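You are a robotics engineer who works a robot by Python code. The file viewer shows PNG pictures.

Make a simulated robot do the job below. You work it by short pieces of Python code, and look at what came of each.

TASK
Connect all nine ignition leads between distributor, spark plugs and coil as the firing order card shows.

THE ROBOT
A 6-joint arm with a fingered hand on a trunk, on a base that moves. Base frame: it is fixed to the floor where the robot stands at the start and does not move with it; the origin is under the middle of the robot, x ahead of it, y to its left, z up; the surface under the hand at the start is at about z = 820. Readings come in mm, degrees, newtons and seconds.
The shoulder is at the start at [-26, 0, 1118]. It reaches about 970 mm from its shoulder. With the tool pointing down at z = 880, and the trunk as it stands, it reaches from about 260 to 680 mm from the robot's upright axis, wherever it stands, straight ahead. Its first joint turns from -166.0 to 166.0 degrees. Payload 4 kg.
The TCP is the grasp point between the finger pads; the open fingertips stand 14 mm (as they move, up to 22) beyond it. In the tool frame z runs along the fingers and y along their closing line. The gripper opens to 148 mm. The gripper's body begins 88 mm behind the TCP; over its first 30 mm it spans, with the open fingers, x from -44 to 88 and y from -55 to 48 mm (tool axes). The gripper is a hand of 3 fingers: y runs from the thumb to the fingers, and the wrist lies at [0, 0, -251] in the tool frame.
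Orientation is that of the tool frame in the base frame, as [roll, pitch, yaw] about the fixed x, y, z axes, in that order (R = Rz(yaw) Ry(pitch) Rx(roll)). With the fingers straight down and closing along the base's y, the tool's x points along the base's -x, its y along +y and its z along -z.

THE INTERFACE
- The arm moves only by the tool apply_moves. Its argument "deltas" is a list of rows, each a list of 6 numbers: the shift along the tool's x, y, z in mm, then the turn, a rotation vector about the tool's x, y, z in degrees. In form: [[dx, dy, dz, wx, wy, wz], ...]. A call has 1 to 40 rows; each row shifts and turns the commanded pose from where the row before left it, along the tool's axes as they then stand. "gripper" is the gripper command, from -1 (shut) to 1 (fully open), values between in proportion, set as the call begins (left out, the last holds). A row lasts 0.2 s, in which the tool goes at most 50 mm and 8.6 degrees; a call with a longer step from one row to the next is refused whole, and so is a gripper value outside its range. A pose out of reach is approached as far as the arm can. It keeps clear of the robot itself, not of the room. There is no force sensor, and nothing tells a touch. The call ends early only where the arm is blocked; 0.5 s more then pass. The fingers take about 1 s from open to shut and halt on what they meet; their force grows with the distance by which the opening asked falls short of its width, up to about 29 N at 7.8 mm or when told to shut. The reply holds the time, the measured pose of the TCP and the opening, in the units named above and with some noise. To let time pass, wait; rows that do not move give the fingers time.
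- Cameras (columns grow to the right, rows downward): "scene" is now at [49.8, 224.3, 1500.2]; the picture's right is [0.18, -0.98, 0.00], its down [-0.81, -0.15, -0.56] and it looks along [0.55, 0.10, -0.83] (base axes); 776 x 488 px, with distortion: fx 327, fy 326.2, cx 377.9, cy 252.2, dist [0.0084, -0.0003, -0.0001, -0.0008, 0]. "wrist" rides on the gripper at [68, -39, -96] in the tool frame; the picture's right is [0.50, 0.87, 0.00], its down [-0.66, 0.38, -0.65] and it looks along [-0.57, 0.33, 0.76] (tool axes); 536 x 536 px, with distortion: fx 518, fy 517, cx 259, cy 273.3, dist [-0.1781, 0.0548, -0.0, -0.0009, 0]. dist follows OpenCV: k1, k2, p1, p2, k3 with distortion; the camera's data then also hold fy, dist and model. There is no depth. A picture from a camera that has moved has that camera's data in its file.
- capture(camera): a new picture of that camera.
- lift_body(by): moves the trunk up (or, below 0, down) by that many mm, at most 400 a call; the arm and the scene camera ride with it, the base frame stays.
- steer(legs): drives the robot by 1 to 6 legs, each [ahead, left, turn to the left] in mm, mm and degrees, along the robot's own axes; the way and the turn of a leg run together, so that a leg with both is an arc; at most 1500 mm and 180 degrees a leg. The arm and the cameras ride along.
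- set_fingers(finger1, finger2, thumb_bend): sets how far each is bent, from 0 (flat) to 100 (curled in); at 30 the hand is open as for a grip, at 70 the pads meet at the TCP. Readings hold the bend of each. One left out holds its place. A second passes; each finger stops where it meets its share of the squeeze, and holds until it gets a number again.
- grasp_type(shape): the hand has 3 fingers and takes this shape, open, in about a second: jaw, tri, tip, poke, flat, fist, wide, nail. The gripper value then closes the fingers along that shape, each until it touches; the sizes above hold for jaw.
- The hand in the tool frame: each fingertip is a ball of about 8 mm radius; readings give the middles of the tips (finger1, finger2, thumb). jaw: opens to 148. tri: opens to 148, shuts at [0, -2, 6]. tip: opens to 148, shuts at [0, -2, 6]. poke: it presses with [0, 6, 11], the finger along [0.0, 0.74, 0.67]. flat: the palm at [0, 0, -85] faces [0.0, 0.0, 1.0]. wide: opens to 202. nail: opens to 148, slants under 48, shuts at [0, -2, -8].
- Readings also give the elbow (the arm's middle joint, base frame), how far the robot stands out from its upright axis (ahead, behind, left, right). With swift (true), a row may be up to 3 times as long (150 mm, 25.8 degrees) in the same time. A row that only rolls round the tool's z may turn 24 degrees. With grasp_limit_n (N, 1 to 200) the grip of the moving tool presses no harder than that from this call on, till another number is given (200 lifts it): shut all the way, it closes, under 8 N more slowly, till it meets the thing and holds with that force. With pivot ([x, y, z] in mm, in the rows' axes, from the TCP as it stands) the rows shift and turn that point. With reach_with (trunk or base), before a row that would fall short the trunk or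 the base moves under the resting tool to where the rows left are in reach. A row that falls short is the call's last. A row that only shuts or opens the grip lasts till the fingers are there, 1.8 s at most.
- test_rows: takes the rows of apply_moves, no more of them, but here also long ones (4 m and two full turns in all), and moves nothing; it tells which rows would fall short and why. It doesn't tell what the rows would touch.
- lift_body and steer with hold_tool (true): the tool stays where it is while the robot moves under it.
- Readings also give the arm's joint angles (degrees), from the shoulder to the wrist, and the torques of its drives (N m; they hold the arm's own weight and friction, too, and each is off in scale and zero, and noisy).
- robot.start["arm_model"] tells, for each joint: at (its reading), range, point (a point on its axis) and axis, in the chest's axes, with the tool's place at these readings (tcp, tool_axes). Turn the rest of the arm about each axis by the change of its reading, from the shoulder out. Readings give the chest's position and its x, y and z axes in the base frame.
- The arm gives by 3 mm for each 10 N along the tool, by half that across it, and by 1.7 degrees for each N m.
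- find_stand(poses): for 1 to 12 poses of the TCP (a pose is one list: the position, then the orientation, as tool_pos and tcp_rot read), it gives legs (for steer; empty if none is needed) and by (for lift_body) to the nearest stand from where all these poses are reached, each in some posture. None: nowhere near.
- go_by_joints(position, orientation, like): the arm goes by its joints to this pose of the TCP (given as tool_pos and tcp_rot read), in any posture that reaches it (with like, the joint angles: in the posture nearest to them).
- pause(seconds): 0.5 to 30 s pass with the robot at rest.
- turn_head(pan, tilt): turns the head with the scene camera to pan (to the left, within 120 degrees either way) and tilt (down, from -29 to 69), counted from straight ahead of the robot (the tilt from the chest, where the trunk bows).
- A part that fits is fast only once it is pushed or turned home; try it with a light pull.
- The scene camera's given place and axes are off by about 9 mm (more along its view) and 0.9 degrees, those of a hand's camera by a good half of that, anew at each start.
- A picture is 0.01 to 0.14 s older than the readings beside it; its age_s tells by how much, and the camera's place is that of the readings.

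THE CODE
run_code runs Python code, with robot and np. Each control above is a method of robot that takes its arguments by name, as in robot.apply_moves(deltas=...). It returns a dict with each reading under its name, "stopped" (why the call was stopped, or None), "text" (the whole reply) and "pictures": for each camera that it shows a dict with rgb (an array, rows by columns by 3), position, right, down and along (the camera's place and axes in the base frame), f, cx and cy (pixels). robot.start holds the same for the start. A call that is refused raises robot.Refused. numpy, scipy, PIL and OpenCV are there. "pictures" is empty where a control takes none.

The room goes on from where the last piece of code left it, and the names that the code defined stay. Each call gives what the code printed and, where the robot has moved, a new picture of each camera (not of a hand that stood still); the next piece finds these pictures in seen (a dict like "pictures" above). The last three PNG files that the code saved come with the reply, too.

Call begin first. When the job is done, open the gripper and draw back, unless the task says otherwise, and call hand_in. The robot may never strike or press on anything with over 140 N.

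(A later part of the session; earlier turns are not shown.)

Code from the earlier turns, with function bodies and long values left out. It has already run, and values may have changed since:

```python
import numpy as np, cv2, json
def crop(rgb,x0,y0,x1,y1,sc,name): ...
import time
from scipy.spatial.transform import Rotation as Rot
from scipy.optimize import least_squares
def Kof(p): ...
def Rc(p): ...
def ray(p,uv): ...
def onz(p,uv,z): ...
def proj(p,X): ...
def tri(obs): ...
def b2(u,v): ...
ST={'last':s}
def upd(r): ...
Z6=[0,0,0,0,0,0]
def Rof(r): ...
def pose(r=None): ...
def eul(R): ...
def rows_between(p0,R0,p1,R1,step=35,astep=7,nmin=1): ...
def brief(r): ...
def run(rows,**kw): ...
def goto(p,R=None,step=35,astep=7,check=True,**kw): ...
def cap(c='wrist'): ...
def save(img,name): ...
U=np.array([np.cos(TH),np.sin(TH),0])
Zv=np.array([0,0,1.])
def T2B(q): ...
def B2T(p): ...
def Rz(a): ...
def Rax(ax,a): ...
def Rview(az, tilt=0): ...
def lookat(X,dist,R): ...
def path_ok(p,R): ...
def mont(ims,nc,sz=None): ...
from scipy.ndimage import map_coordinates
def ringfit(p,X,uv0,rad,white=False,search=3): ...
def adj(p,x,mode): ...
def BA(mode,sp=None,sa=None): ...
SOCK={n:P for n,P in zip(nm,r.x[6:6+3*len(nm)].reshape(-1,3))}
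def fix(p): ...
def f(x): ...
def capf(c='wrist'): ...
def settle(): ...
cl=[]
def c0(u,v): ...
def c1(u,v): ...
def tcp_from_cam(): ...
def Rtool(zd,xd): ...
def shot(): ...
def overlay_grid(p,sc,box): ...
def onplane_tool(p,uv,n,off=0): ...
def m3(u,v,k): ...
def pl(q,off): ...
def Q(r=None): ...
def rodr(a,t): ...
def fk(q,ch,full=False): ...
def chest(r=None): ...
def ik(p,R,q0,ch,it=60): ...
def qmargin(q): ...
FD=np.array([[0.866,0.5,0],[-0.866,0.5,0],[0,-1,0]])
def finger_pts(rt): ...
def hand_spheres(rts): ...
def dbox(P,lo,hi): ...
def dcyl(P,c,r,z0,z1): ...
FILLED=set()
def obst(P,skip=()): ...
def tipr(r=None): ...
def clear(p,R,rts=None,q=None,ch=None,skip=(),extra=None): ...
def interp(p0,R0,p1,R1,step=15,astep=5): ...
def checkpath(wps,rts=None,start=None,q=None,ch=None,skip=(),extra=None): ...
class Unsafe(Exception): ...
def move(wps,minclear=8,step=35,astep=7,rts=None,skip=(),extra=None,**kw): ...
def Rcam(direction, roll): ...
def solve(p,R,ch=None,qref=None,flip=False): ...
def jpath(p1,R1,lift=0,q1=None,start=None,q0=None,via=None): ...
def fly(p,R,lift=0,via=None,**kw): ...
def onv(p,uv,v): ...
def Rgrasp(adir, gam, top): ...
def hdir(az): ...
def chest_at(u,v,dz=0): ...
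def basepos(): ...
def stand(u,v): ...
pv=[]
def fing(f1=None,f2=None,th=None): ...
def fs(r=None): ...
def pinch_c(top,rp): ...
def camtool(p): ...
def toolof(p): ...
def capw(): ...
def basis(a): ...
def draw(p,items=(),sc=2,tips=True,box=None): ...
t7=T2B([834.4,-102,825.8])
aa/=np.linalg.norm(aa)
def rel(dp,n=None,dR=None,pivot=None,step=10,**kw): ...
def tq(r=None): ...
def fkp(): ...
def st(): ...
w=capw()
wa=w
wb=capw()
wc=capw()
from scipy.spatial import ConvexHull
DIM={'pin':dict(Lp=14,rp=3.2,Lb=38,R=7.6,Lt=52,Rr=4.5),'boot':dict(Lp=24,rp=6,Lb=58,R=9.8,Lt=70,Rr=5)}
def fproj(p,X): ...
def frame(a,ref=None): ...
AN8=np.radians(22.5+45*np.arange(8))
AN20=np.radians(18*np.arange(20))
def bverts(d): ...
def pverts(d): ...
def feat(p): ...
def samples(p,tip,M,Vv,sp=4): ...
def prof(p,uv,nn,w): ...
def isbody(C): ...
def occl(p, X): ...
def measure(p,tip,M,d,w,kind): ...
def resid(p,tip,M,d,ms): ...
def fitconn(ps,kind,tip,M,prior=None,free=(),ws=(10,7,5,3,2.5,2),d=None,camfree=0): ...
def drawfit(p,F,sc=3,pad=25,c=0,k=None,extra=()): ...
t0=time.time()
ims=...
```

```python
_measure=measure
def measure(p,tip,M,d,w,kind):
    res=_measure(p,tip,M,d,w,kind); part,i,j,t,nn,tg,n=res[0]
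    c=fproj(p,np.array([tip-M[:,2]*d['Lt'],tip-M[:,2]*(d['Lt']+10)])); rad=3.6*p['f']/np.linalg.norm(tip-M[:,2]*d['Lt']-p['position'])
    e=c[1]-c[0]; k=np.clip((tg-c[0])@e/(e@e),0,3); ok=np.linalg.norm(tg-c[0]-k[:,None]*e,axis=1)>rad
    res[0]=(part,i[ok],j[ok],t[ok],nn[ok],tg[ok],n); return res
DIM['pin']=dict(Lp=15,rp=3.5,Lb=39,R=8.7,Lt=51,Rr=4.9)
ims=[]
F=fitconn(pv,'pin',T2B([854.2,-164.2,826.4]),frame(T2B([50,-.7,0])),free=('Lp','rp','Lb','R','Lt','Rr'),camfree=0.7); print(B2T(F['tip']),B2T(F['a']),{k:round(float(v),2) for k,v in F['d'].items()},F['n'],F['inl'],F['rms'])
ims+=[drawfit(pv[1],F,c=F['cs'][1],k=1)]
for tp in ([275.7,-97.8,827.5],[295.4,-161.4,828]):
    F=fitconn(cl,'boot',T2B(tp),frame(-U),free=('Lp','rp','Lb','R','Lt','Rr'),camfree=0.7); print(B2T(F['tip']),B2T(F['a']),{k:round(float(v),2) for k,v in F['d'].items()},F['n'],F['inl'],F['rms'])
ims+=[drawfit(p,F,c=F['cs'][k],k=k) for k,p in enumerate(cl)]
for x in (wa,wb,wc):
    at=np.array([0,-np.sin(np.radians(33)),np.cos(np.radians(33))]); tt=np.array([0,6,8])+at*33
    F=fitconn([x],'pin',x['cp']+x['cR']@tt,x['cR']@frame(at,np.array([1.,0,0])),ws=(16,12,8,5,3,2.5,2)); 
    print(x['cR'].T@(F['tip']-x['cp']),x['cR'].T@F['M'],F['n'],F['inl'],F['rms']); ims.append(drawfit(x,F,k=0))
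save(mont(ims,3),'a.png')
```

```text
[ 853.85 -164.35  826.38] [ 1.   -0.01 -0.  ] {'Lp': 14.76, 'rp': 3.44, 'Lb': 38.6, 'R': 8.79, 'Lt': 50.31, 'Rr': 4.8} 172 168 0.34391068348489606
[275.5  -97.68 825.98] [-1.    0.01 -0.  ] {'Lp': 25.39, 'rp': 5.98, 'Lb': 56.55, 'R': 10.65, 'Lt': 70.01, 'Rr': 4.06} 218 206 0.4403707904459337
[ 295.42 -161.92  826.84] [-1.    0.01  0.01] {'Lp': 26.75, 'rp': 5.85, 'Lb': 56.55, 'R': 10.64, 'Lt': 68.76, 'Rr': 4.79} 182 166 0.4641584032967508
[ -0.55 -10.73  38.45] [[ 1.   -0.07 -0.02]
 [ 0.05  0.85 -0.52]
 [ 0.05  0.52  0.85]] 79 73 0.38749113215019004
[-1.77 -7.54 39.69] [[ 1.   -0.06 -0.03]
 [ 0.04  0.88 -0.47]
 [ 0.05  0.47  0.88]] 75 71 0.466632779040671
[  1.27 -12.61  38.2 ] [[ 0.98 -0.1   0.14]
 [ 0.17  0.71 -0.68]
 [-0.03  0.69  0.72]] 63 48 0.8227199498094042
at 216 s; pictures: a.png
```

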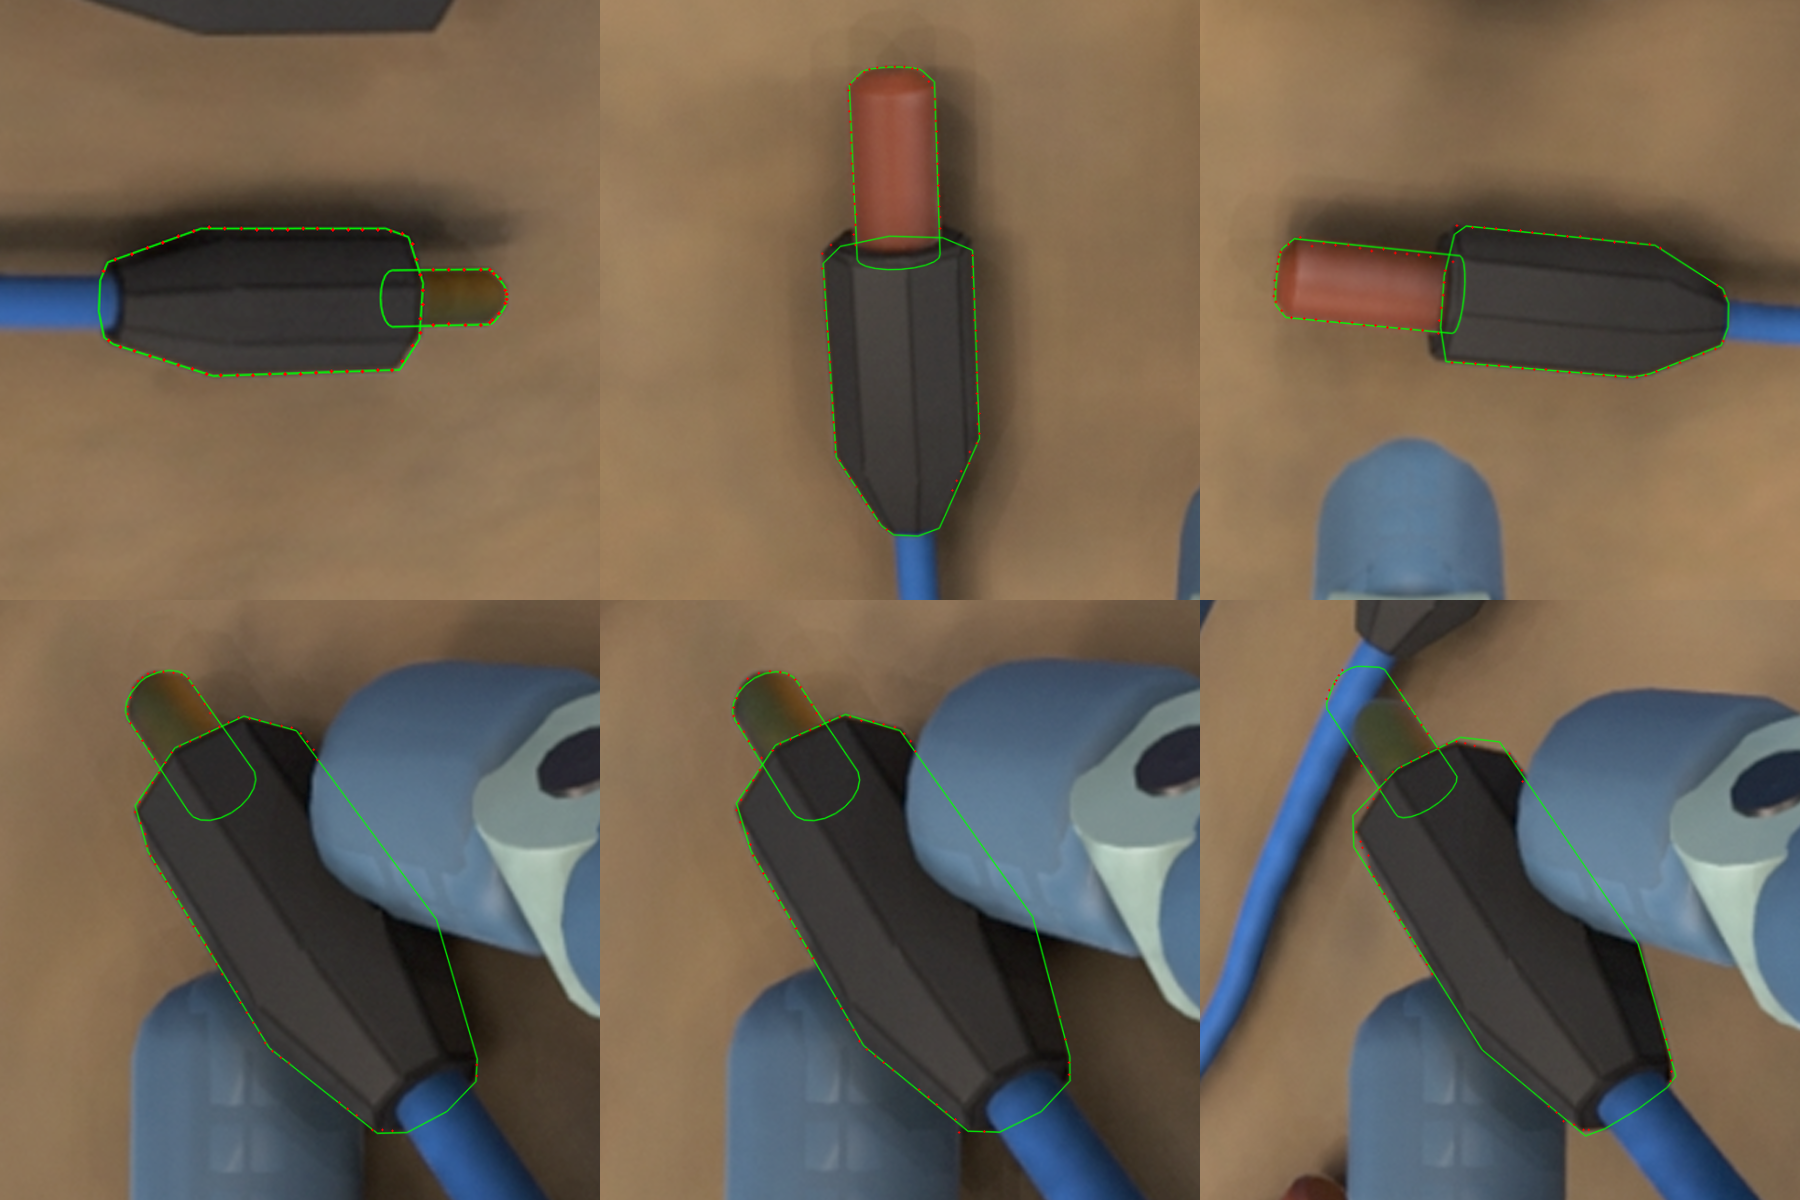

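```python
DIM['pin']=dict(Lp=14.8,rp=3.45,Lb=38.6,R=8.78,Lt=50.5,Rr=4.8)
_measure2=measure
def measure(p,tip,M,d,w,kind):
    res=_measure2(p,tip,M,d,w,kind); part,i,j,t,nn,tg,n=res[0]
    if (p['position']-(tip-M[:,2]*d['Lp']))@M[:,2]>-15 and len(tg):
        uv=fproj(p,pverts(d)@M.T+tip); h=uv[ConvexHull(uv).vertices].astype(np.float32)
        ok=np.array([cv2.pointPolygonTest(h,(float(a),float(b)),True)<-2 for a,b in tg]); res[0]=(part,i[ok],j[ok],t[ok],nn[ok],tg[ok],n)
    return res
DIM['boot']=dict(Lp=23.7,rp=5.95,Lb=56.5,R=10.7,Lt=69.5,Rr=4.8)
for tp in ([275.7,-97.8,826.5],[295.4,-161.8,827]):
    F=fitconn(cl,'boot',T2B(tp),frame(-U),free=('Lp','rp','Lb','R','Lt','Rr'),camfree=0.7,ws=(4,3,2,2)); print(B2T(F['tip']),B2T(F['a']),{k:round(float(v),2) for k,v in F['d'].items()},F['n'],F['inl'],F['rms'])
HELD={}
def tview(p):
    q=camtool(p); q['cp']=np.zeros(3); q['cR']=np.eye(3); return q
def pairidx(top): return [i for i in range(3) if i!=top]
def fithand(p,kind=None,top=None,init=None,verbose=True):
    kind=kind or HELD['kind']; top=HELD['top'] if top is None else top
    q=tview(p); f=FD[top]/np.linalg.norm(FD[top]); lat=np.cross([0,0,1],f); mid=p['tips'][pairidx(top)].mean(0)
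    def prior(t,M):
        v=mid-t; v=v-M[:,2]*(v@M[:,2]); b=np.cross(M[:,2],lat)
        return [v@lat/0.8,M[:,2]@lat/0.06,v@b/3.0]
    inits=[]
    if init is not None: inits.append((init['tip'],init['M'],(5,3,2.5,2)))
    def mk(g,s_):
        a=np.cos(np.radians(g))*np.array([0,0,1.])+np.sin(np.radians(g))*f; return (mid+a*s_,frame(a,lat),(12,8,5,3,2.5,2))
    best=None
    def tryall(L):
        nonlocal best
        for t,M,ws in L:
            F=fitconn([q],kind,t,M,prior=prior,ws=ws); F['score']=F['inl']-0.5*(F['n']-F['inl'])-np.sum(np.square(prior(F['tip'],F['M'])))
            if best is None or F['score']>best['score']: best=F
    tryall(inits)
    if best is None or best['inl']<0.85*best['n'] or best['n']<40:
        s0=HELD.get('s',33); g0=HELD.get('g',30)
        tryall([mk(g0,s0),mk(g0-8,s0+3),mk(g0+6,s0-3),mk(g0,s0+5)])
    F=best; a=F['a']; v=F['tip']-mid
    F['g']=float(np.degrees(np.arctan2(a@f,a[2]))); F['s']=float(v@a); F['q']=q
    if verbose: print('in hand: tip',F['tip'],'gam %.1f yaw %.1f s %.1f off'%(F['g'],np.degrees(np.arcsin(a@lat)),F['s']),np.array([(v-a*F['s'])@lat,(v-a*F['s'])@np.cross(a,lat)]),'n',F['n'],F['inl'],'rms %.2f'%F['rms'])
    return F
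HELD.update(kind='pin',top=2,s=34,g=30)
F=fithand(wb); F=fithand(wc,init=F); HELD['F']=F
def Rins(az,a_t=None):
    a=HELD['F']['a'] if a_t is None else a_t; l=-np.array([0,0,1.]); l=l-a*(l@a); l/=np.linalg.norm(l); h=hdir(az)
    return np.array([-Zv,h,np.cross(-Zv,h)]).T@np.array([a,l,np.cross(a,l)])
def options(sock,azs=range(-180,180,15),rts=None,ch=None,F=None):
    F=F or HELD['F']; ch=ch or chest(); rts=tipr() if rts is None else rts
    for az in azs:
        R=Rins(az,F['a']); p=SOCK[sock]-Zv*DIM[F['kind']]['Lp']-R@F['tip']; so=solve(p,R,ch)
        if so: print(az,so[0].round(0),'qm',round(qmargin(so[0])),clear(p,R,rts,so[0],ch,skip=(sock,)))
print(Q()); options('t5',rts=[16,16,24])
```

```text
[275.5  -97.66 826.04] [-1.    0.01 -0.  ] {'Lp': 24.47, 'rp': 5.98, 'Lb': 56.58, 'R': 10.64, 'Lt': 68.91, 'Rr': 4.67} 209 202 0.2968130552012301
[ 295.38 -161.87  826.97] [-1.    0.01  0.01] {'Lp': 24.69, 'rp': 5.83, 'Lb': 56.6, 'R': 10.62, 'Lt': 68.82, 'Rr': 4.76} 178 170 0.34874348676302
in hand: tip [-1.33 -7.84 39.09] gam 29.2 yaw -0.9 s 35.0 off [-0.31  0.88] n 77 75 rms 0.31
in hand: tip [-1.37 -8.37 38.82] gam 30.3 yaw -0.9 s 35.0 off [-0.39  0.99] n 77 74 rms 0.37
[ 12.4  44.9  97.8 158.8  27.   14.5]
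-180 [-21.  10. 129. -73.  14.  91.] qm 18 (15.8, 't1', 0)
-165 [-15.   9. 130. -40.   3.  41.] qm 17 (15.5, 't1', 0)
-150 [-10.  10. 129.  64.  10. -81.] qm 18 (15.9, 't1', 0)
-135 [ -5.  12. 126.  61.  21. -95.] qm 21 (17.0, 't1', 0)
-120 [  -1.   15.  121.   55.   32. -103.] qm 26 (16.2, 't2', 8)
-105 [   1.   18.  114.   47.   42. -111.] qm 33 (15.7, 't2', 8)
-90 [   1.   22.  107.   40.   51. -118.] qm 40 (15.8, 't2', 8)
-75 [   1.   27.   99.   34.   60. -125.] qm 47 (12.4, 't2', 16)
-60 [  -1.   31.   91.   28.   69. -132.] qm 40 (5.3, 't2', 16)
-45 [  -3.   35.   83.   22.   76. -140.] qm 32 (-1.1, 't2', 16)
-30 [  -6.   38.   76.   16.   83. -148.] qm 24 (-2.7, 't2', 16)
-15 [  -9.   41.   71.   11.   88. -157.] qm 15 (-2.7, 't2', 16)
0 [ -12.   43.   67.    4.   92. -167.] qm 5 (-2.5, 't2', 16)
45 [-22.  42.  70. -14.  89. 163.] qm 9 (-1.3, 'tC', 16)
60 [-25.  39.  76. -20.  84. 154.] qm 18 (-0.1, 'tC', 16)
75 [-27.  36.  83. -26.  77. 145.] qm 27 (5.0, 'tC', 16)
90 [-29.  32.  90. -32.  70. 138.] qm 34 (-1.0, 't1', 16)
105 [-31.  28.  98. -38.  62. 131.] qm 41 (-2.6, 't1', 16)
120 [-32.  24. 106. -45.  54. 124.] qm 41 (-2.6, 't1', 16)
135 [-31.  20. 114. -52.  44. 117.] qm 33 (-2.4, 't1', 16)
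150 [-29.  16. 120. -60.  35. 110.] qm 27 (2.5, 't1', 16)
165 [-26.  13. 126. -67.  24. 102.] qm 21 (9.5, 't1', 16)
at 216 s; pictures: none, as the robot has not moved
```

```python
DIM['boot']=dict(Lp=24.6,rp=5.92,Lb=56.6,R=10.63,Lt=68.9,Rr=4.7)
def held_spheres(F=None):
    F=F or HELD['F']; d=F['d']; return np.array([np.r_[F['tip']-F['a']*s_,r] for s_,r in [(d['rp'],d['rp']),(d['Lp']*0.7,d['rp']),(d['Lp']+d['R'],d['R']),(d['Lb'],d['R'])]])
def above(sock,az,h):
    R=Rins(az); return SOCK[sock]+Zv*h-R@HELD['F']['tip'],R
fing(th=61.5); st()
p1,R1=above('t5',-90,30)
w=jpath(p1,R1,via=[T2B([760,-80,960]),T2B([650,30,1030])]); print(checkpath(w,extra=held_spheres()))
move(w,step=20,astep=5,extra=held_spheres()); settle(); st()
w=capw(); F=fithand(w,init=HELD['F'])
save(draw(w,[('ring',SOCK[k],4.65) for k in SOCK if k[0]=='t']),'a.png'); save(drawfit(F['q'],F,k=0),'b.png')
```

```text
fk [805.37 -99.88 888.18] tipz [876.87 876.36 905.66] tq [  0.89 -21.77  -6.38   0.09   1.    -0.05] bend [65.0, 64.0, 61.0] r [14.98 16.41 25.5 ] z [8.6 7.6 6. ] side [ 0.35 -1.03  0.7 ] gap 20.0
{'ok': True, 'qm': 7.7, 'clear': (30.0, 't5', 43), 'q': array([   1.39,   18.28,  104.66,   37.66,   56.23, -113.07]), 'dq': np.float64(2.9)}
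fk [ 575.74  134.48 1025.13] tipz [1023.18 1022.   1006.9 ] tq [  0.31 -16.29  -7.12   0.45   0.26  -0.03] bend [65.0, 64.0, 61.0] r [14.87 16.98 25.5 ] z [8.5 8.  6. ] side [2.96 0.8  0.7 ] gap 21.5
in hand: tip [ 1.87 -7.36 39.4 ] gam 29.9 yaw 6.5 s 35.3 off [-0.27  1.44] n 81 73 rms 0.46
at 230 s; pictures: scene, wrist, a.png, b.png
```

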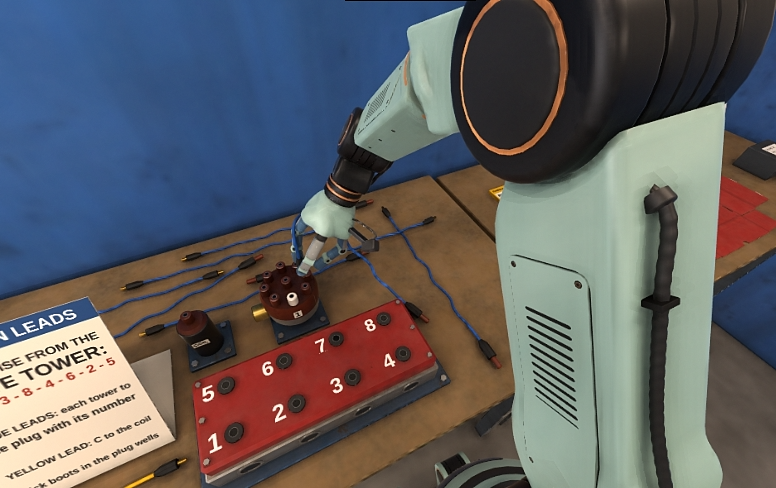

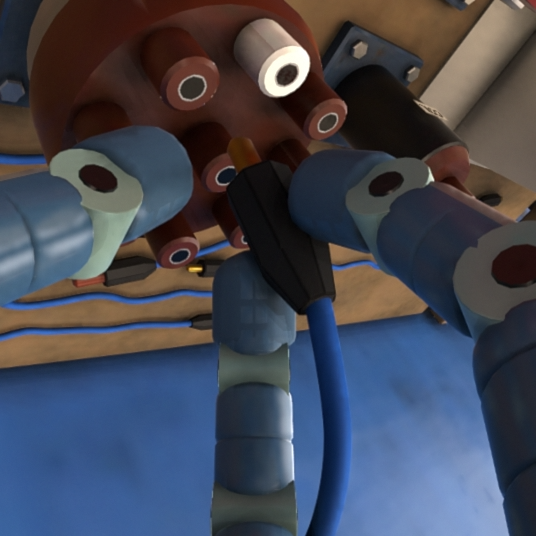

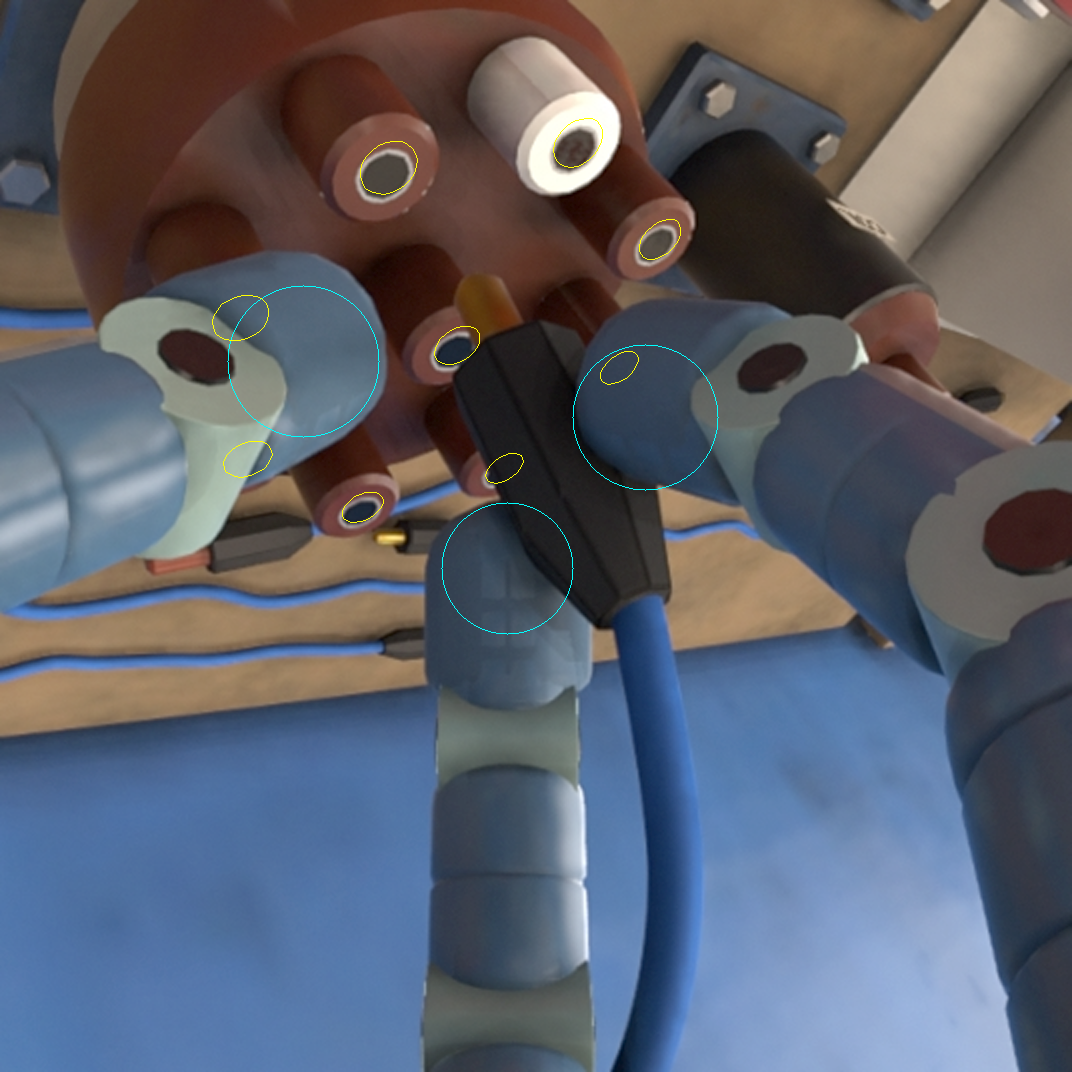

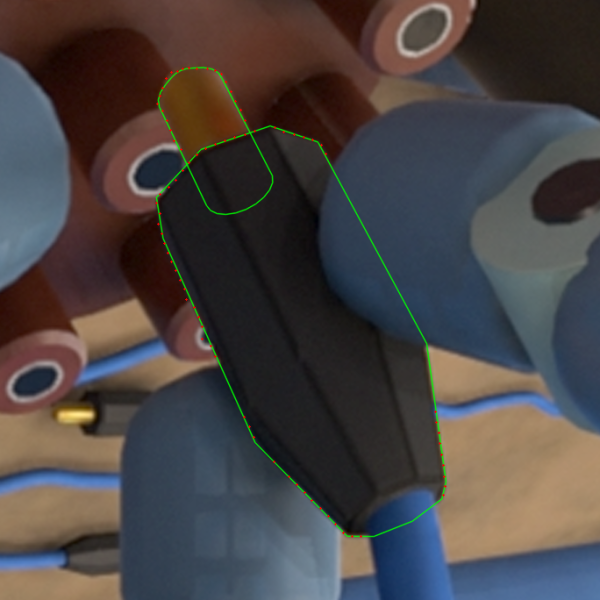

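```python
def ringmeas(p,k,search=6):
    X=SOCK[k]; rad=7.1 if k[0]=='w' else 4.65; g=feat(p)[:,:,1:].mean(2)
    a=np.linspace(0,2*np.pi,36,endpoint=False); c=np.c_[np.cos(a),np.sin(a),0*a]
    if (X-p['position'])@p['along']<40: return None
    c0=fproj(p,X[None])[0]; ks=(0.76,1.0,1.26) if k[0]!='w' else (0.85,1.0,1.17); O=[fproj(p,X+c*rad*kk) for kk in ks]
    if not((O[2]>2).all() and (O[2]<533).all()) or np.linalg.norm((c0-[259,273])/518)>0.7: return None
    vis=~occl(p,X+c*rad*1.1)
    if vis.mean()<0.6: return None
    O=[o[vis] for o in O]
    def vals(D): return [map_coordinates(g,[(o[None]+D[:,None])[...,1],(o[None]+D[:,None])[...,0]],order=1,mode='nearest') for o in O]
    def sc(D):
        v=vals(D)
        e=(v[1]-v[0]) if k=='t1' else np.minimum(v[1]-v[0],v[1]-v[2])
        return np.clip(e,-20,90).mean(1),e
    if k=='t1': return None
    D=np.mgrid[-search:search+.1:1,-search:search+.1:1].reshape(2,-1).T; s_,e=sc(D); b=D[s_.argmax()]
    D=b+np.mgrid[-1:1.01:.125,-1:1.01:.125].reshape(2,-1).T; s_,e=sc(D); i=s_.argmax()
    if s_[i]<12 or (e[i]>6).mean()<0.6: return None
    return c0+D[i]
def locate(p,verbose=True,search=7):
    m={k:u for k in SOCK if k not in FILLED for u in [ringmeas(p,k,search)] if u is not None}
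    if not m:
        if verbose: print('locate: no rings')
        p['nr']=0; return p
    X=np.array([SOCK[k] for k in m]); uv=np.array(list(m.values()))
    def f(x):
        r=(fproj(adj(p,x,'cam'),X)-uv).ravel()/0.4; return np.r_[np.sign(r)*np.sqrt(4*np.log1p(r**2/4)),x[:3]/0.9,x[3:]/0.12]
    r=least_squares(f,np.zeros(6)); q=adj(p,r.x,'cam'); q['cp'],q['cR']=toolof(q); q['nr']=len(m)
    if verbose: print('locate',list(m),'shift',B2T(q['cp']-p['cp']),'res',np.abs(fproj(q,X)-uv).max().round(2))
    return q
def state(sock,verbose=True,refit=True):
    w=locate(capw(),verbose)
    if refit: HELD['F']=fithand(w,init=HELD['F'],verbose=verbose)
    F=HELD['F']; tip=w['cp']+w['cR']@F['tip']; a=w['cR']@F['a']; e=tip-SOCK[sock]
    if verbose: print('tip-sock (u,v,z)',B2T(e),'tilt',np.degrees(B2T(a)[:2]))
    w['tipw']=tip;w['aw']=a;w['e']=e; return w
def align(sock,h,w):
    ax=np.cross(w['aw'],-Zv); an=np.degrees(np.arcsin(min(1,np.linalg.norm(ax)))); dR=Rax(ax,an) if an>0.5 else None
    piv=pose()[0]+(w['tipw']-w['cp'])
    rel(np.array([0,0,h])-w['e'],dR=dR,pivot=piv,step=8); settle()
def showins(w,sock,name='a.png'):
    F=HELD['F']; Fw=dict(F,tip=w['tipw'],M=w['cR']@F['M'])
    im=drawfit(w,Fw,extra=[('ring',SOCK[sock],7.1 if sock[0]=='w' else 4.65)],pad=45)
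    if name: save(im,name)
    return im
HELD['F']=F
w=state('t5'); align('t5',10,w); w=state('t5'); align('t5',3,w); w=state('t5'); showins(w,'t5'); st()
```

```text
locate ['t4', 't5', 't7'] shift [-1.34  0.05 -0.09] res 0.14
in hand: tip [ 1.79 -7.39 39.36] gam 30.1 yaw 6.4 s 35.3 off [-0.28  1.49] n 79 75 rms 0.43
tip-sock (u,v,z) [-2.77 -1.66 31.66] tilt [-7.34  0.97]
locate ['t4', 't5', 't6'] shift [-0.15  0.19  0.08] res 0.14
in hand: tip [ 1.87 -7.68 39.22] gam 30.6 yaw 6.4 s 35.3 off [-0.22  1.49] n 77 69 rms 0.53
tip-sock (u,v,z) [ 0.54 -0.55  9.52] tilt [ 0.01 -0.89]
locate ['t4', 't5', 't6'] shift [-0.8  -0.32  0.17] res 0.17
in hand: tip [ 1.81 -7.53 39.5 ] gam 30.3 yaw 6.3 s 35.5 off [-0.21  1.55] n 77 72 rms 0.41
tip-sock (u,v,z) [-0.74  0.59  2.56] tilt [0.17 0.7 ]
fk [572.76 136.79 995.5 ] tipz [992.1  994.31 977.3 ] tq [  0.34 -15.62  -6.7    0.37   0.27  -0.03] bend [65.0, 64.0, 61.0] r [14.87 16.98 25.5 ] z [8.5 8.  6. ] side [2.96 0.8  0.7 ] gap 21.5
at 241 s; pictures: scene, wrist, a.png
```

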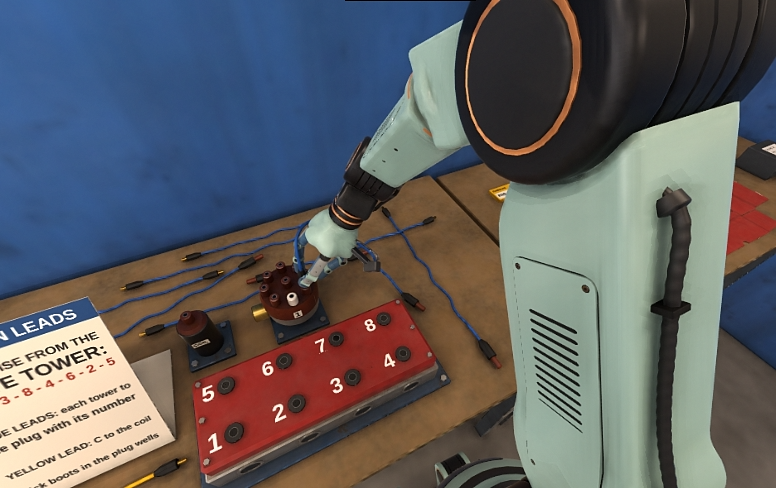

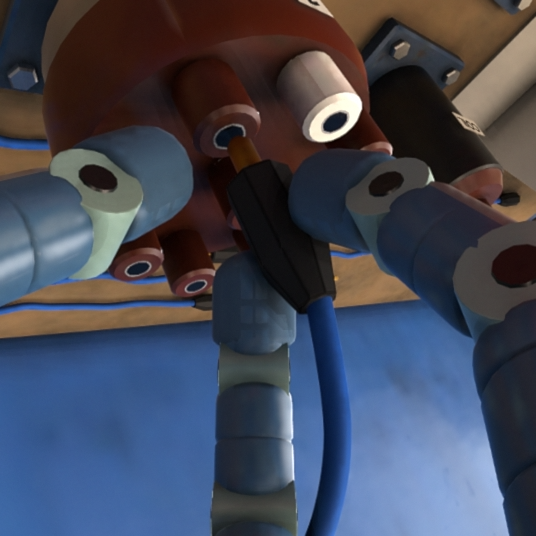

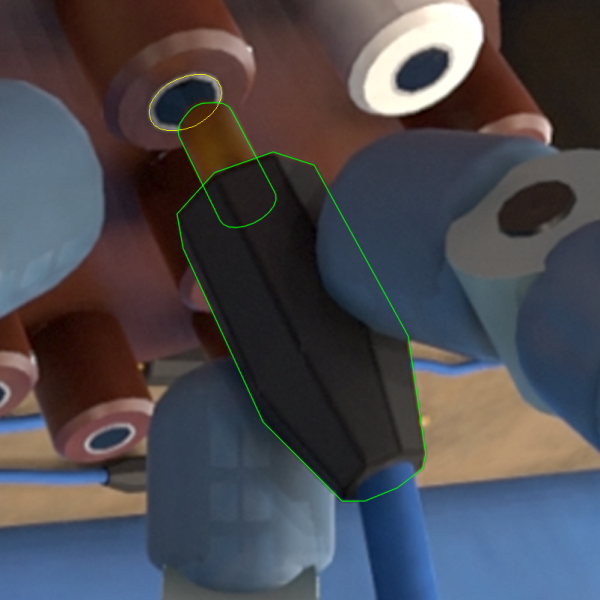

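```python
def force(t0,pt_tool=None):
    p,R,pts,axs=fk(Q(),chest(),True); X=p+R@(HELD['F']['tip'] if pt_tool is None else np.array(pt_tool,float))
    J=np.cross(axs,X-pts)/1000; W=1/np.array([.25,.35,.15,.04,.04,.03])
    return B2T(np.linalg.lstsq(J*W[:,None],-(tq()-t0)*W,rcond=None)[0])
align('t5',2,w); t0=tq(); ims=[]
for k in range(7):
    rel([0,0,-2.5]); settle(); Fo=force(t0); w=state('t5',verbose=False); F=HELD['F']
    print(k,'F',Fo,'e',B2T(w['e']),'tilt',np.degrees(B2T(w['aw'])[:2]),'g %.1f s %.1f'%(F['g'],F['s']),F['inl'],F['n'],w['nr']); ims.append(showins(w,'t5',None))
    if np.linalg.norm(Fo)>7: break
save(mont(ims,4,(450,450)),'a.png')
```

```text
0 F [ 0.14  0.11 -0.17] e [ 1.25  1.24 -0.67] tilt [-0.27  0.12] g 30.1 s 36.2 69 78 2
1 F [ 0.04 -0.04 -0.06] e [ 1.34  1.11 -3.2 ] tilt [1.41 1.87] g 28.2 s 35.9 69 75 2
2 F [ 0.11 -0.03  3.01] e [ 1.81  1.64 -4.29] tilt [2.64 3.57] g 26.5 s 35.0 67 75 2
3 F [ 0.03 -0.05  3.24] e [ 1.79  1.29 -7.12] tilt [0.27 1.08] g 29.0 s 35.5 63 75 2
4 F [-0.11 -0.08  4.86] e [ 2.59  2.33 -8.02] tilt [2.83 3.96] g 26.1 s 34.8 52 61 3
5 F [ 0.4  -0.45  7.64] e [ 1.37  1.12 -9.48] tilt [0.58 0.1 ] g 30.2 s 34.3 59 71 3
at 259 s; pictures: scene, wrist, a.png
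```

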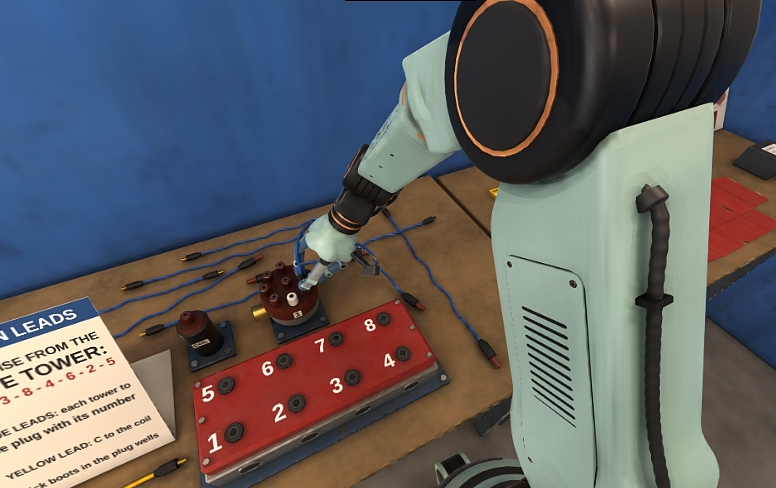

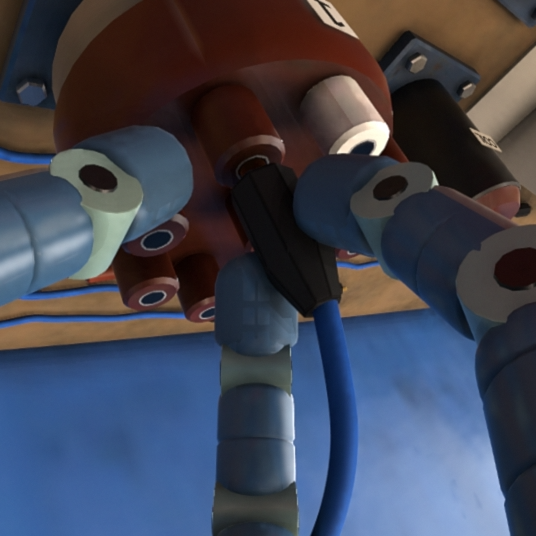

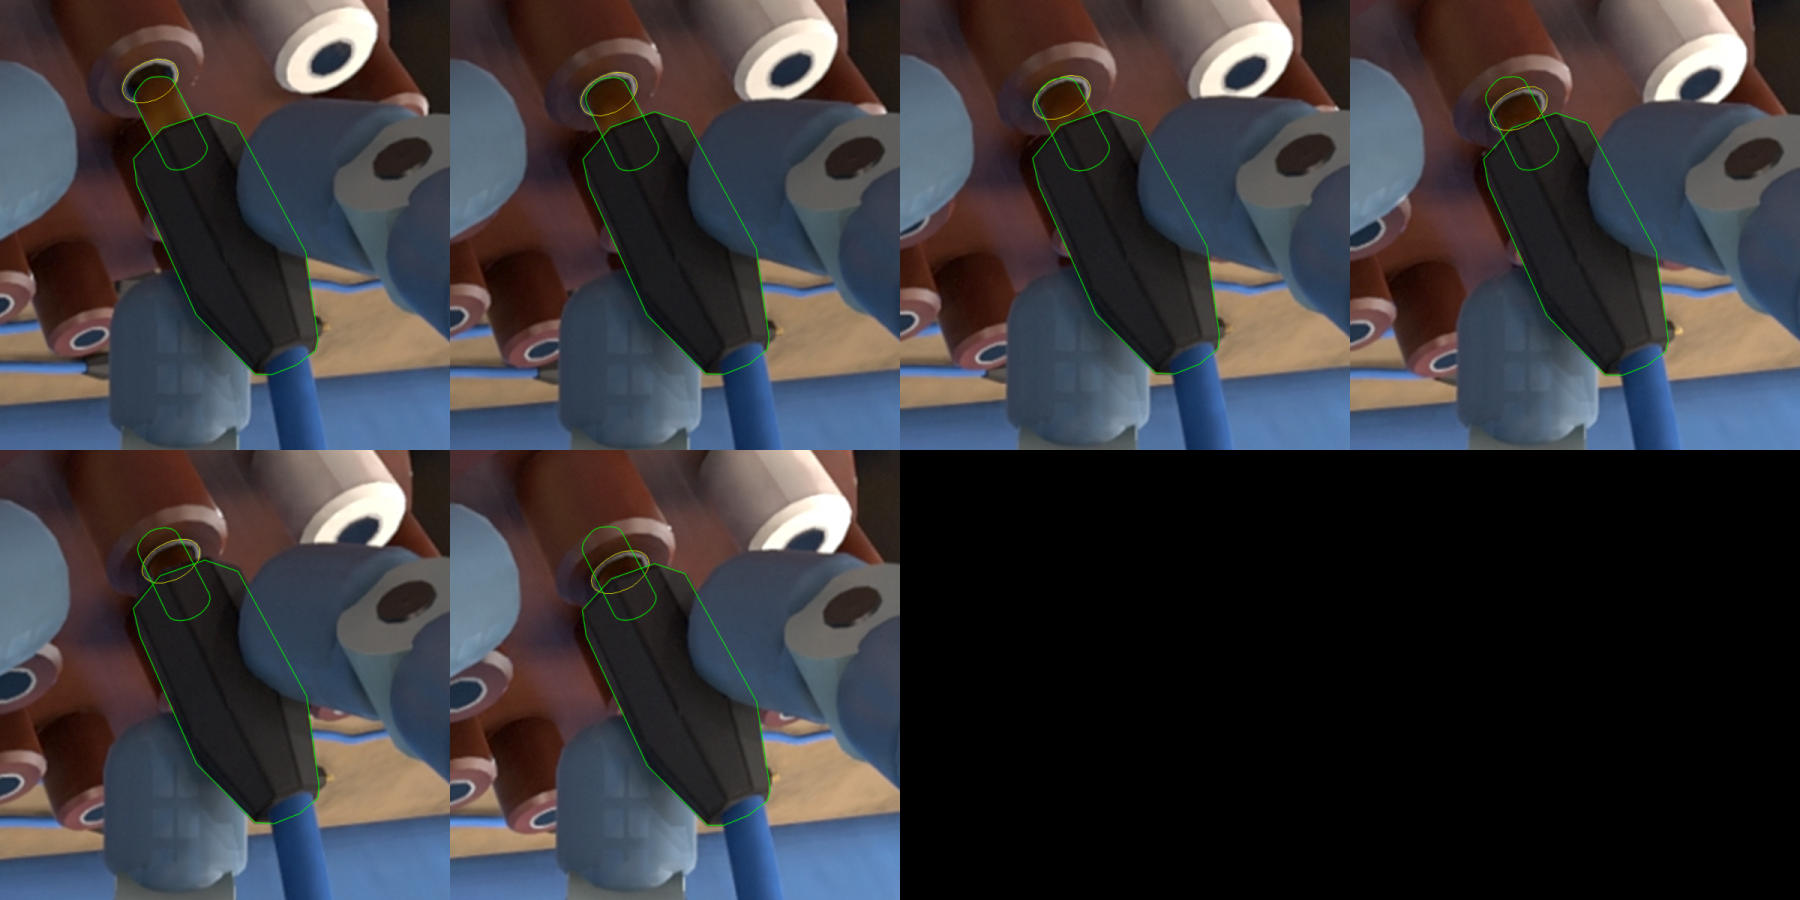

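```python
ims=[]
for k in range(8):
    rel([0,0,-1.5]); settle(); Fo=force(t0); w=state('t5',verbose=False); F=HELD['F']
    print(k,'F',Fo,'e',B2T(w['e']),'tilt',np.degrees(B2T(w['aw'])[:2]),'g %.1f s %.1f'%(F['g'],F['s']),F['inl'],F['n'],w['nr'],'tcp z',w['cp'][2].round(1)); ims.append(showins(w,'t5',None))
    if np.linalg.norm(Fo)>16 or (w['e'][2]<-14.3 and Fo[2]>8): break
save(mont(ims,4,(450,450)),'a.png'); st()
```

```text
0 F [ 0.29 -0.93  8.97] e [ 1.23  1.1  -9.47] tilt [ 1.04 -0.25] g 30.6 s 34.4 58 70 3 tcp z 981.4
1 F [ 0.19 -1.   11.8 ] e [  1.59   1.17 -10.61] tilt [ 0.72 -0.36] g 30.7 s 34.0 52 60 3 tcp z 979.6
2 F [ 0.41 -1.16 12.62] e [  1.87   1.46 -10.65] tilt [1.64 0.47] g 29.8 s 34.2 54 63 3 tcp z 979.3
3 F [-0.27 -1.2  13.79] e [  1.62   1.13 -10.3 ] tilt [2.24 1.53] g 28.8 s 34.0 49 56 3 tcp z 978.8
4 F [-0.48 -1.   10.03] e [  2.68   2.39 -14.4 ] tilt [2.59 2.57] g 27.7 s 34.6 49 53 2 tcp z 975.2
fk [574.59 135.56 976.38] tipz [974.4  976.55 958.39] tq [ -0.01 -11.57  -3.96  -0.32  -0.35  -0.02] bend [64.0, 63.0, 61.0] r [16.46 18.36 25.5 ] z [8.4 7.5 6. ] side [ 5.51 -0.6   0.7 ] gap 23.9
at 264 s; pictures: scene, wrist, a.png
```

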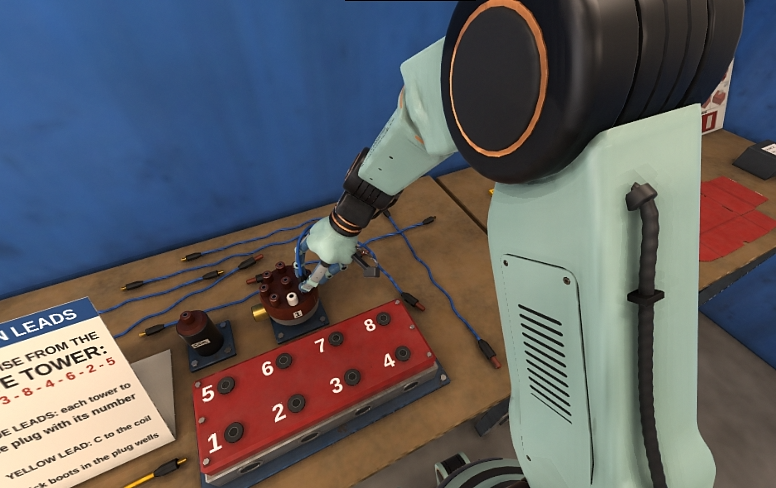

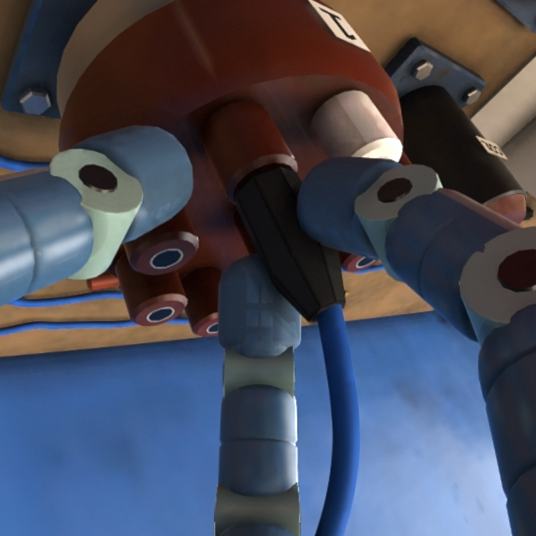

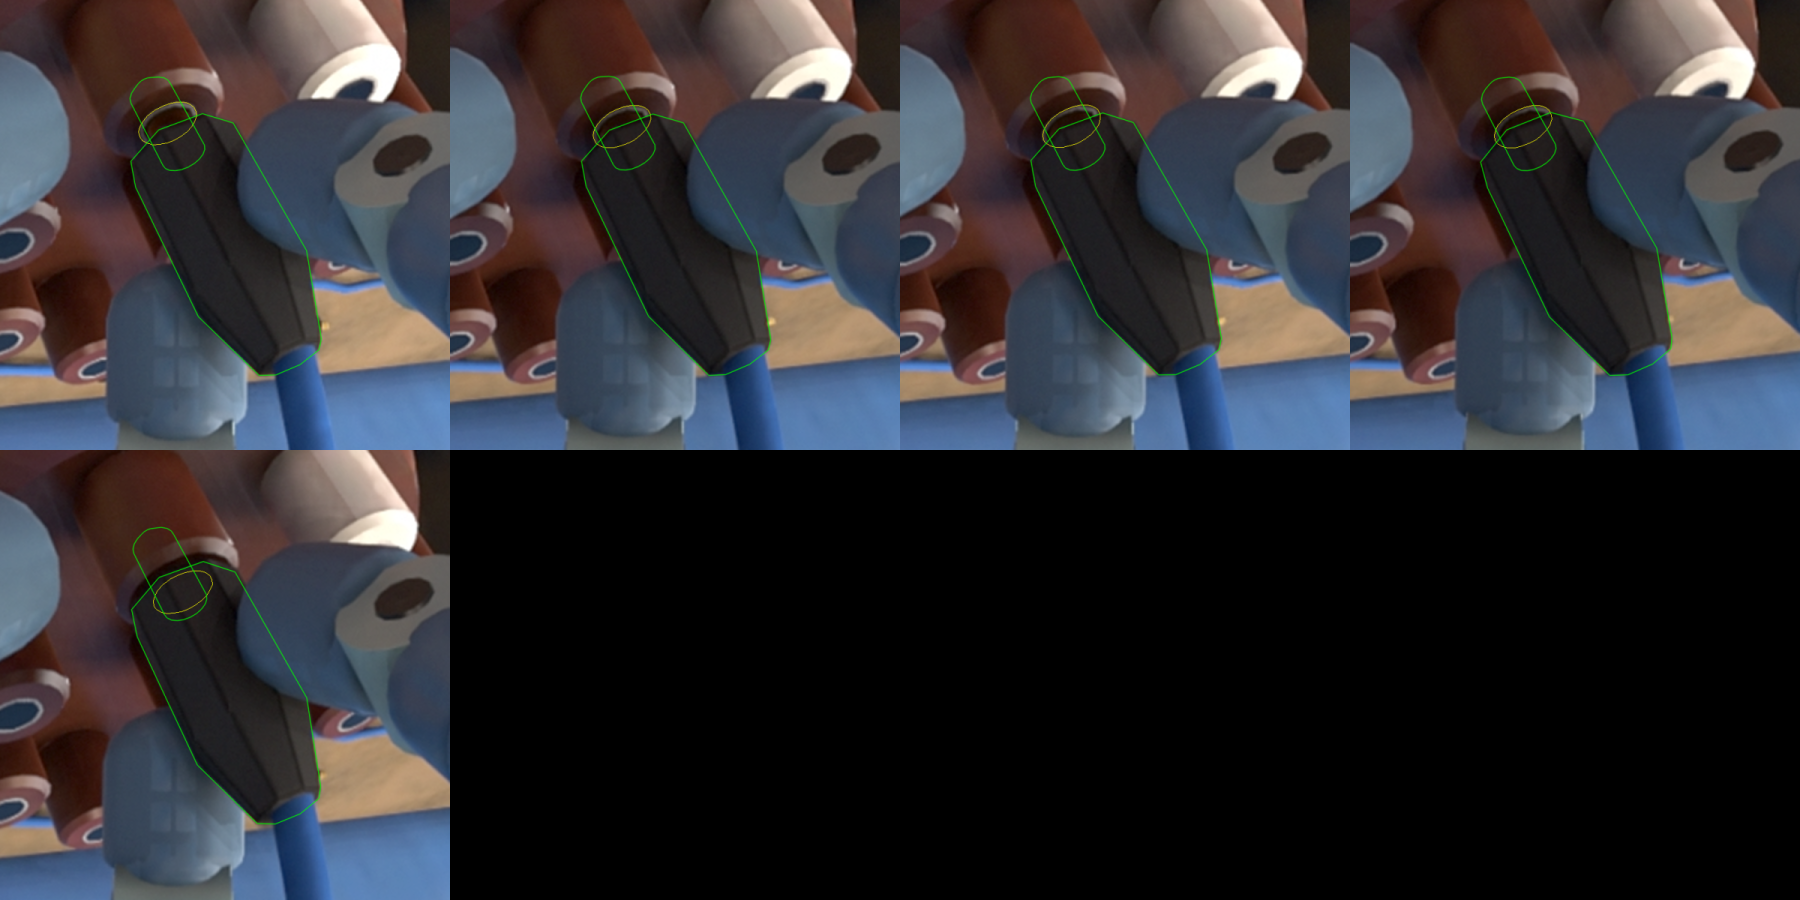

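```python
for dz in [-1.5,3,3,2,1.5]:
    rel([0,0,dz]); settle(); Fo=force(t0); w=state('t5',verbose=False); F=HELD['F']
    print(dz,'F',Fo,'e',B2T(w['e']),'g %.1f s %.1f'%(F['g'],F['s']),'tcp z',w['cp'][2].round(1))
    if Fo[2]<-3: break
st()
```

```text
-1.5 F [ 0.65 -0.79 12.13] e [  0.47  -0.14 -14.82] g 30.3 s 34.1 tcp z 974.6
3 F [-0.31 -0.56  7.58] e [  0.07  -0.6  -14.71] g 30.7 s 34.1 tcp z 975.3
3 F [ 0.2  -0.05  2.03] e [ -0.14  -0.67 -14.27] g 29.5 s 34.4 tcp z 976.6
2 F [ 0.34  0.32 -1.  ] e [  0.17  -0.11 -14.58] g 29.3 s 35.2 tcp z 977.1
1.5 F [ 0.13  0.34 -4.13] e [  2.76   2.56 -14.97] g 26.6 s 35.9 tcp z 977.5
fk [573.43 136.1  979.15] tipz [975.17 978.04 961.27] tq [  0.44 -18.02  -7.72   0.71   0.43  -0.04] bend [64.0, 64.0, 61.0] r [16.57 17.19 25.5 ] z [9.2 8.  6. ] side [2.9  0.23 0.7 ] gap 22.5
at 268 s; pictures: scene, wrist
```

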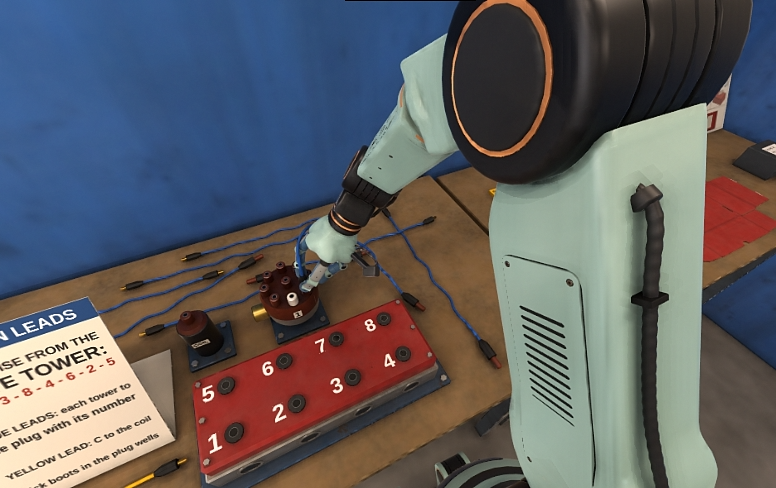

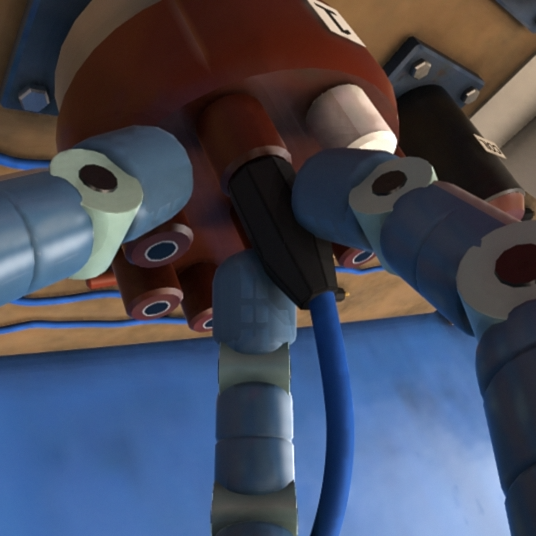

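```python
rel([0,0,-3]); settle(); print(force(t0))
fing(61,61); fs()
p,R=pose()
rel([0,0,22],step=8); settle(); print(force(t0,[0,0,0]))
fing(55,55,55)
for k in range(3):
    rel(-R[:,2]*30,step=10); settle(); print(tq())
FILLED.add('t5')
save(draw(capw(),sc=1,tips=False),'a.png')
```

```text
[0.49 0.29 2.56]
bend [61.0, 61.0, 61.0] r [25.21 25.15 25.5 ] z [6.9 6.6 6. ] side [1.26 0.43 0.7 ] gap 27.5
[-0.92 -0.03 -2.3 ]
[  0.68 -16.44  -8.24   0.76   0.07  -0.04]
[  0.34 -14.2   -7.12   0.41   0.22  -0.02]
[  0.48 -13.69  -7.34   0.42   0.2   -0.02]
at 279 s; pictures: scene, wrist, a.png
```

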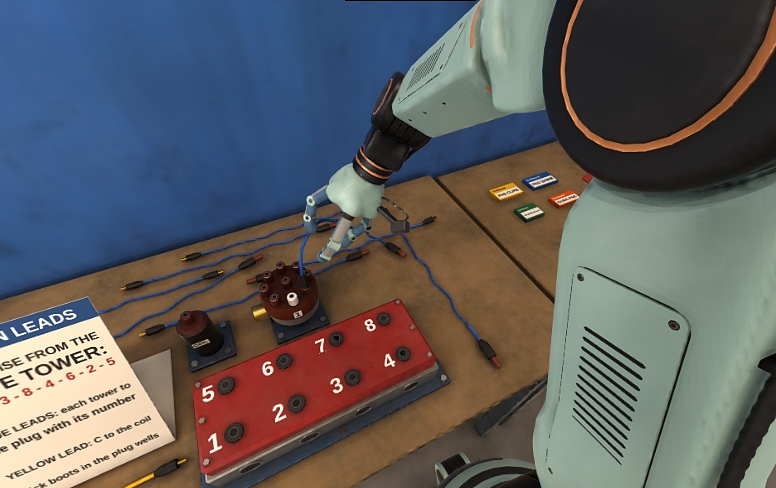

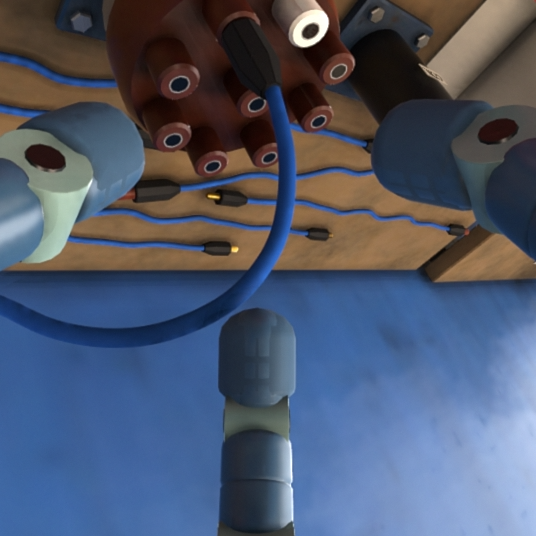

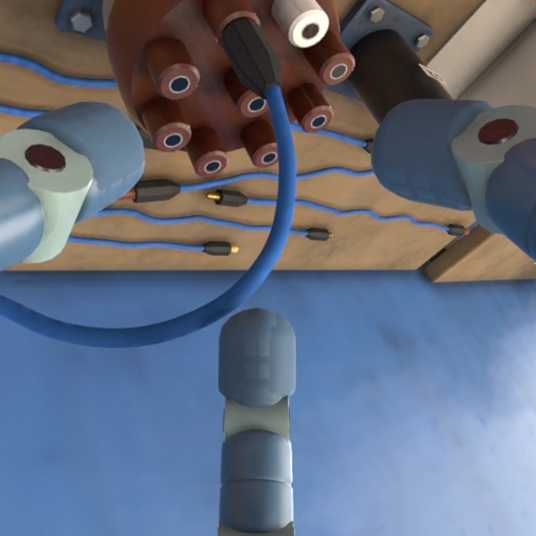

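```python
p,R=pose(); rel([0,0,70],step=12); settle(); print(tq())
fly(T2B([420,-60,1200]),Rview(200,0)); run([Z6]*2,gripper=1)
upd(robot.turn_head(pan=-20,tilt=52)); settle()
sc_=capf('scene'); crop(sc_['rgb'],130,150,530,420,3.5,'a.png')
```

```text
[  0.51 -12.92  -7.89   0.49   0.14  -0.02]
at 286 s; pictures: scene, wrist, a.png
```

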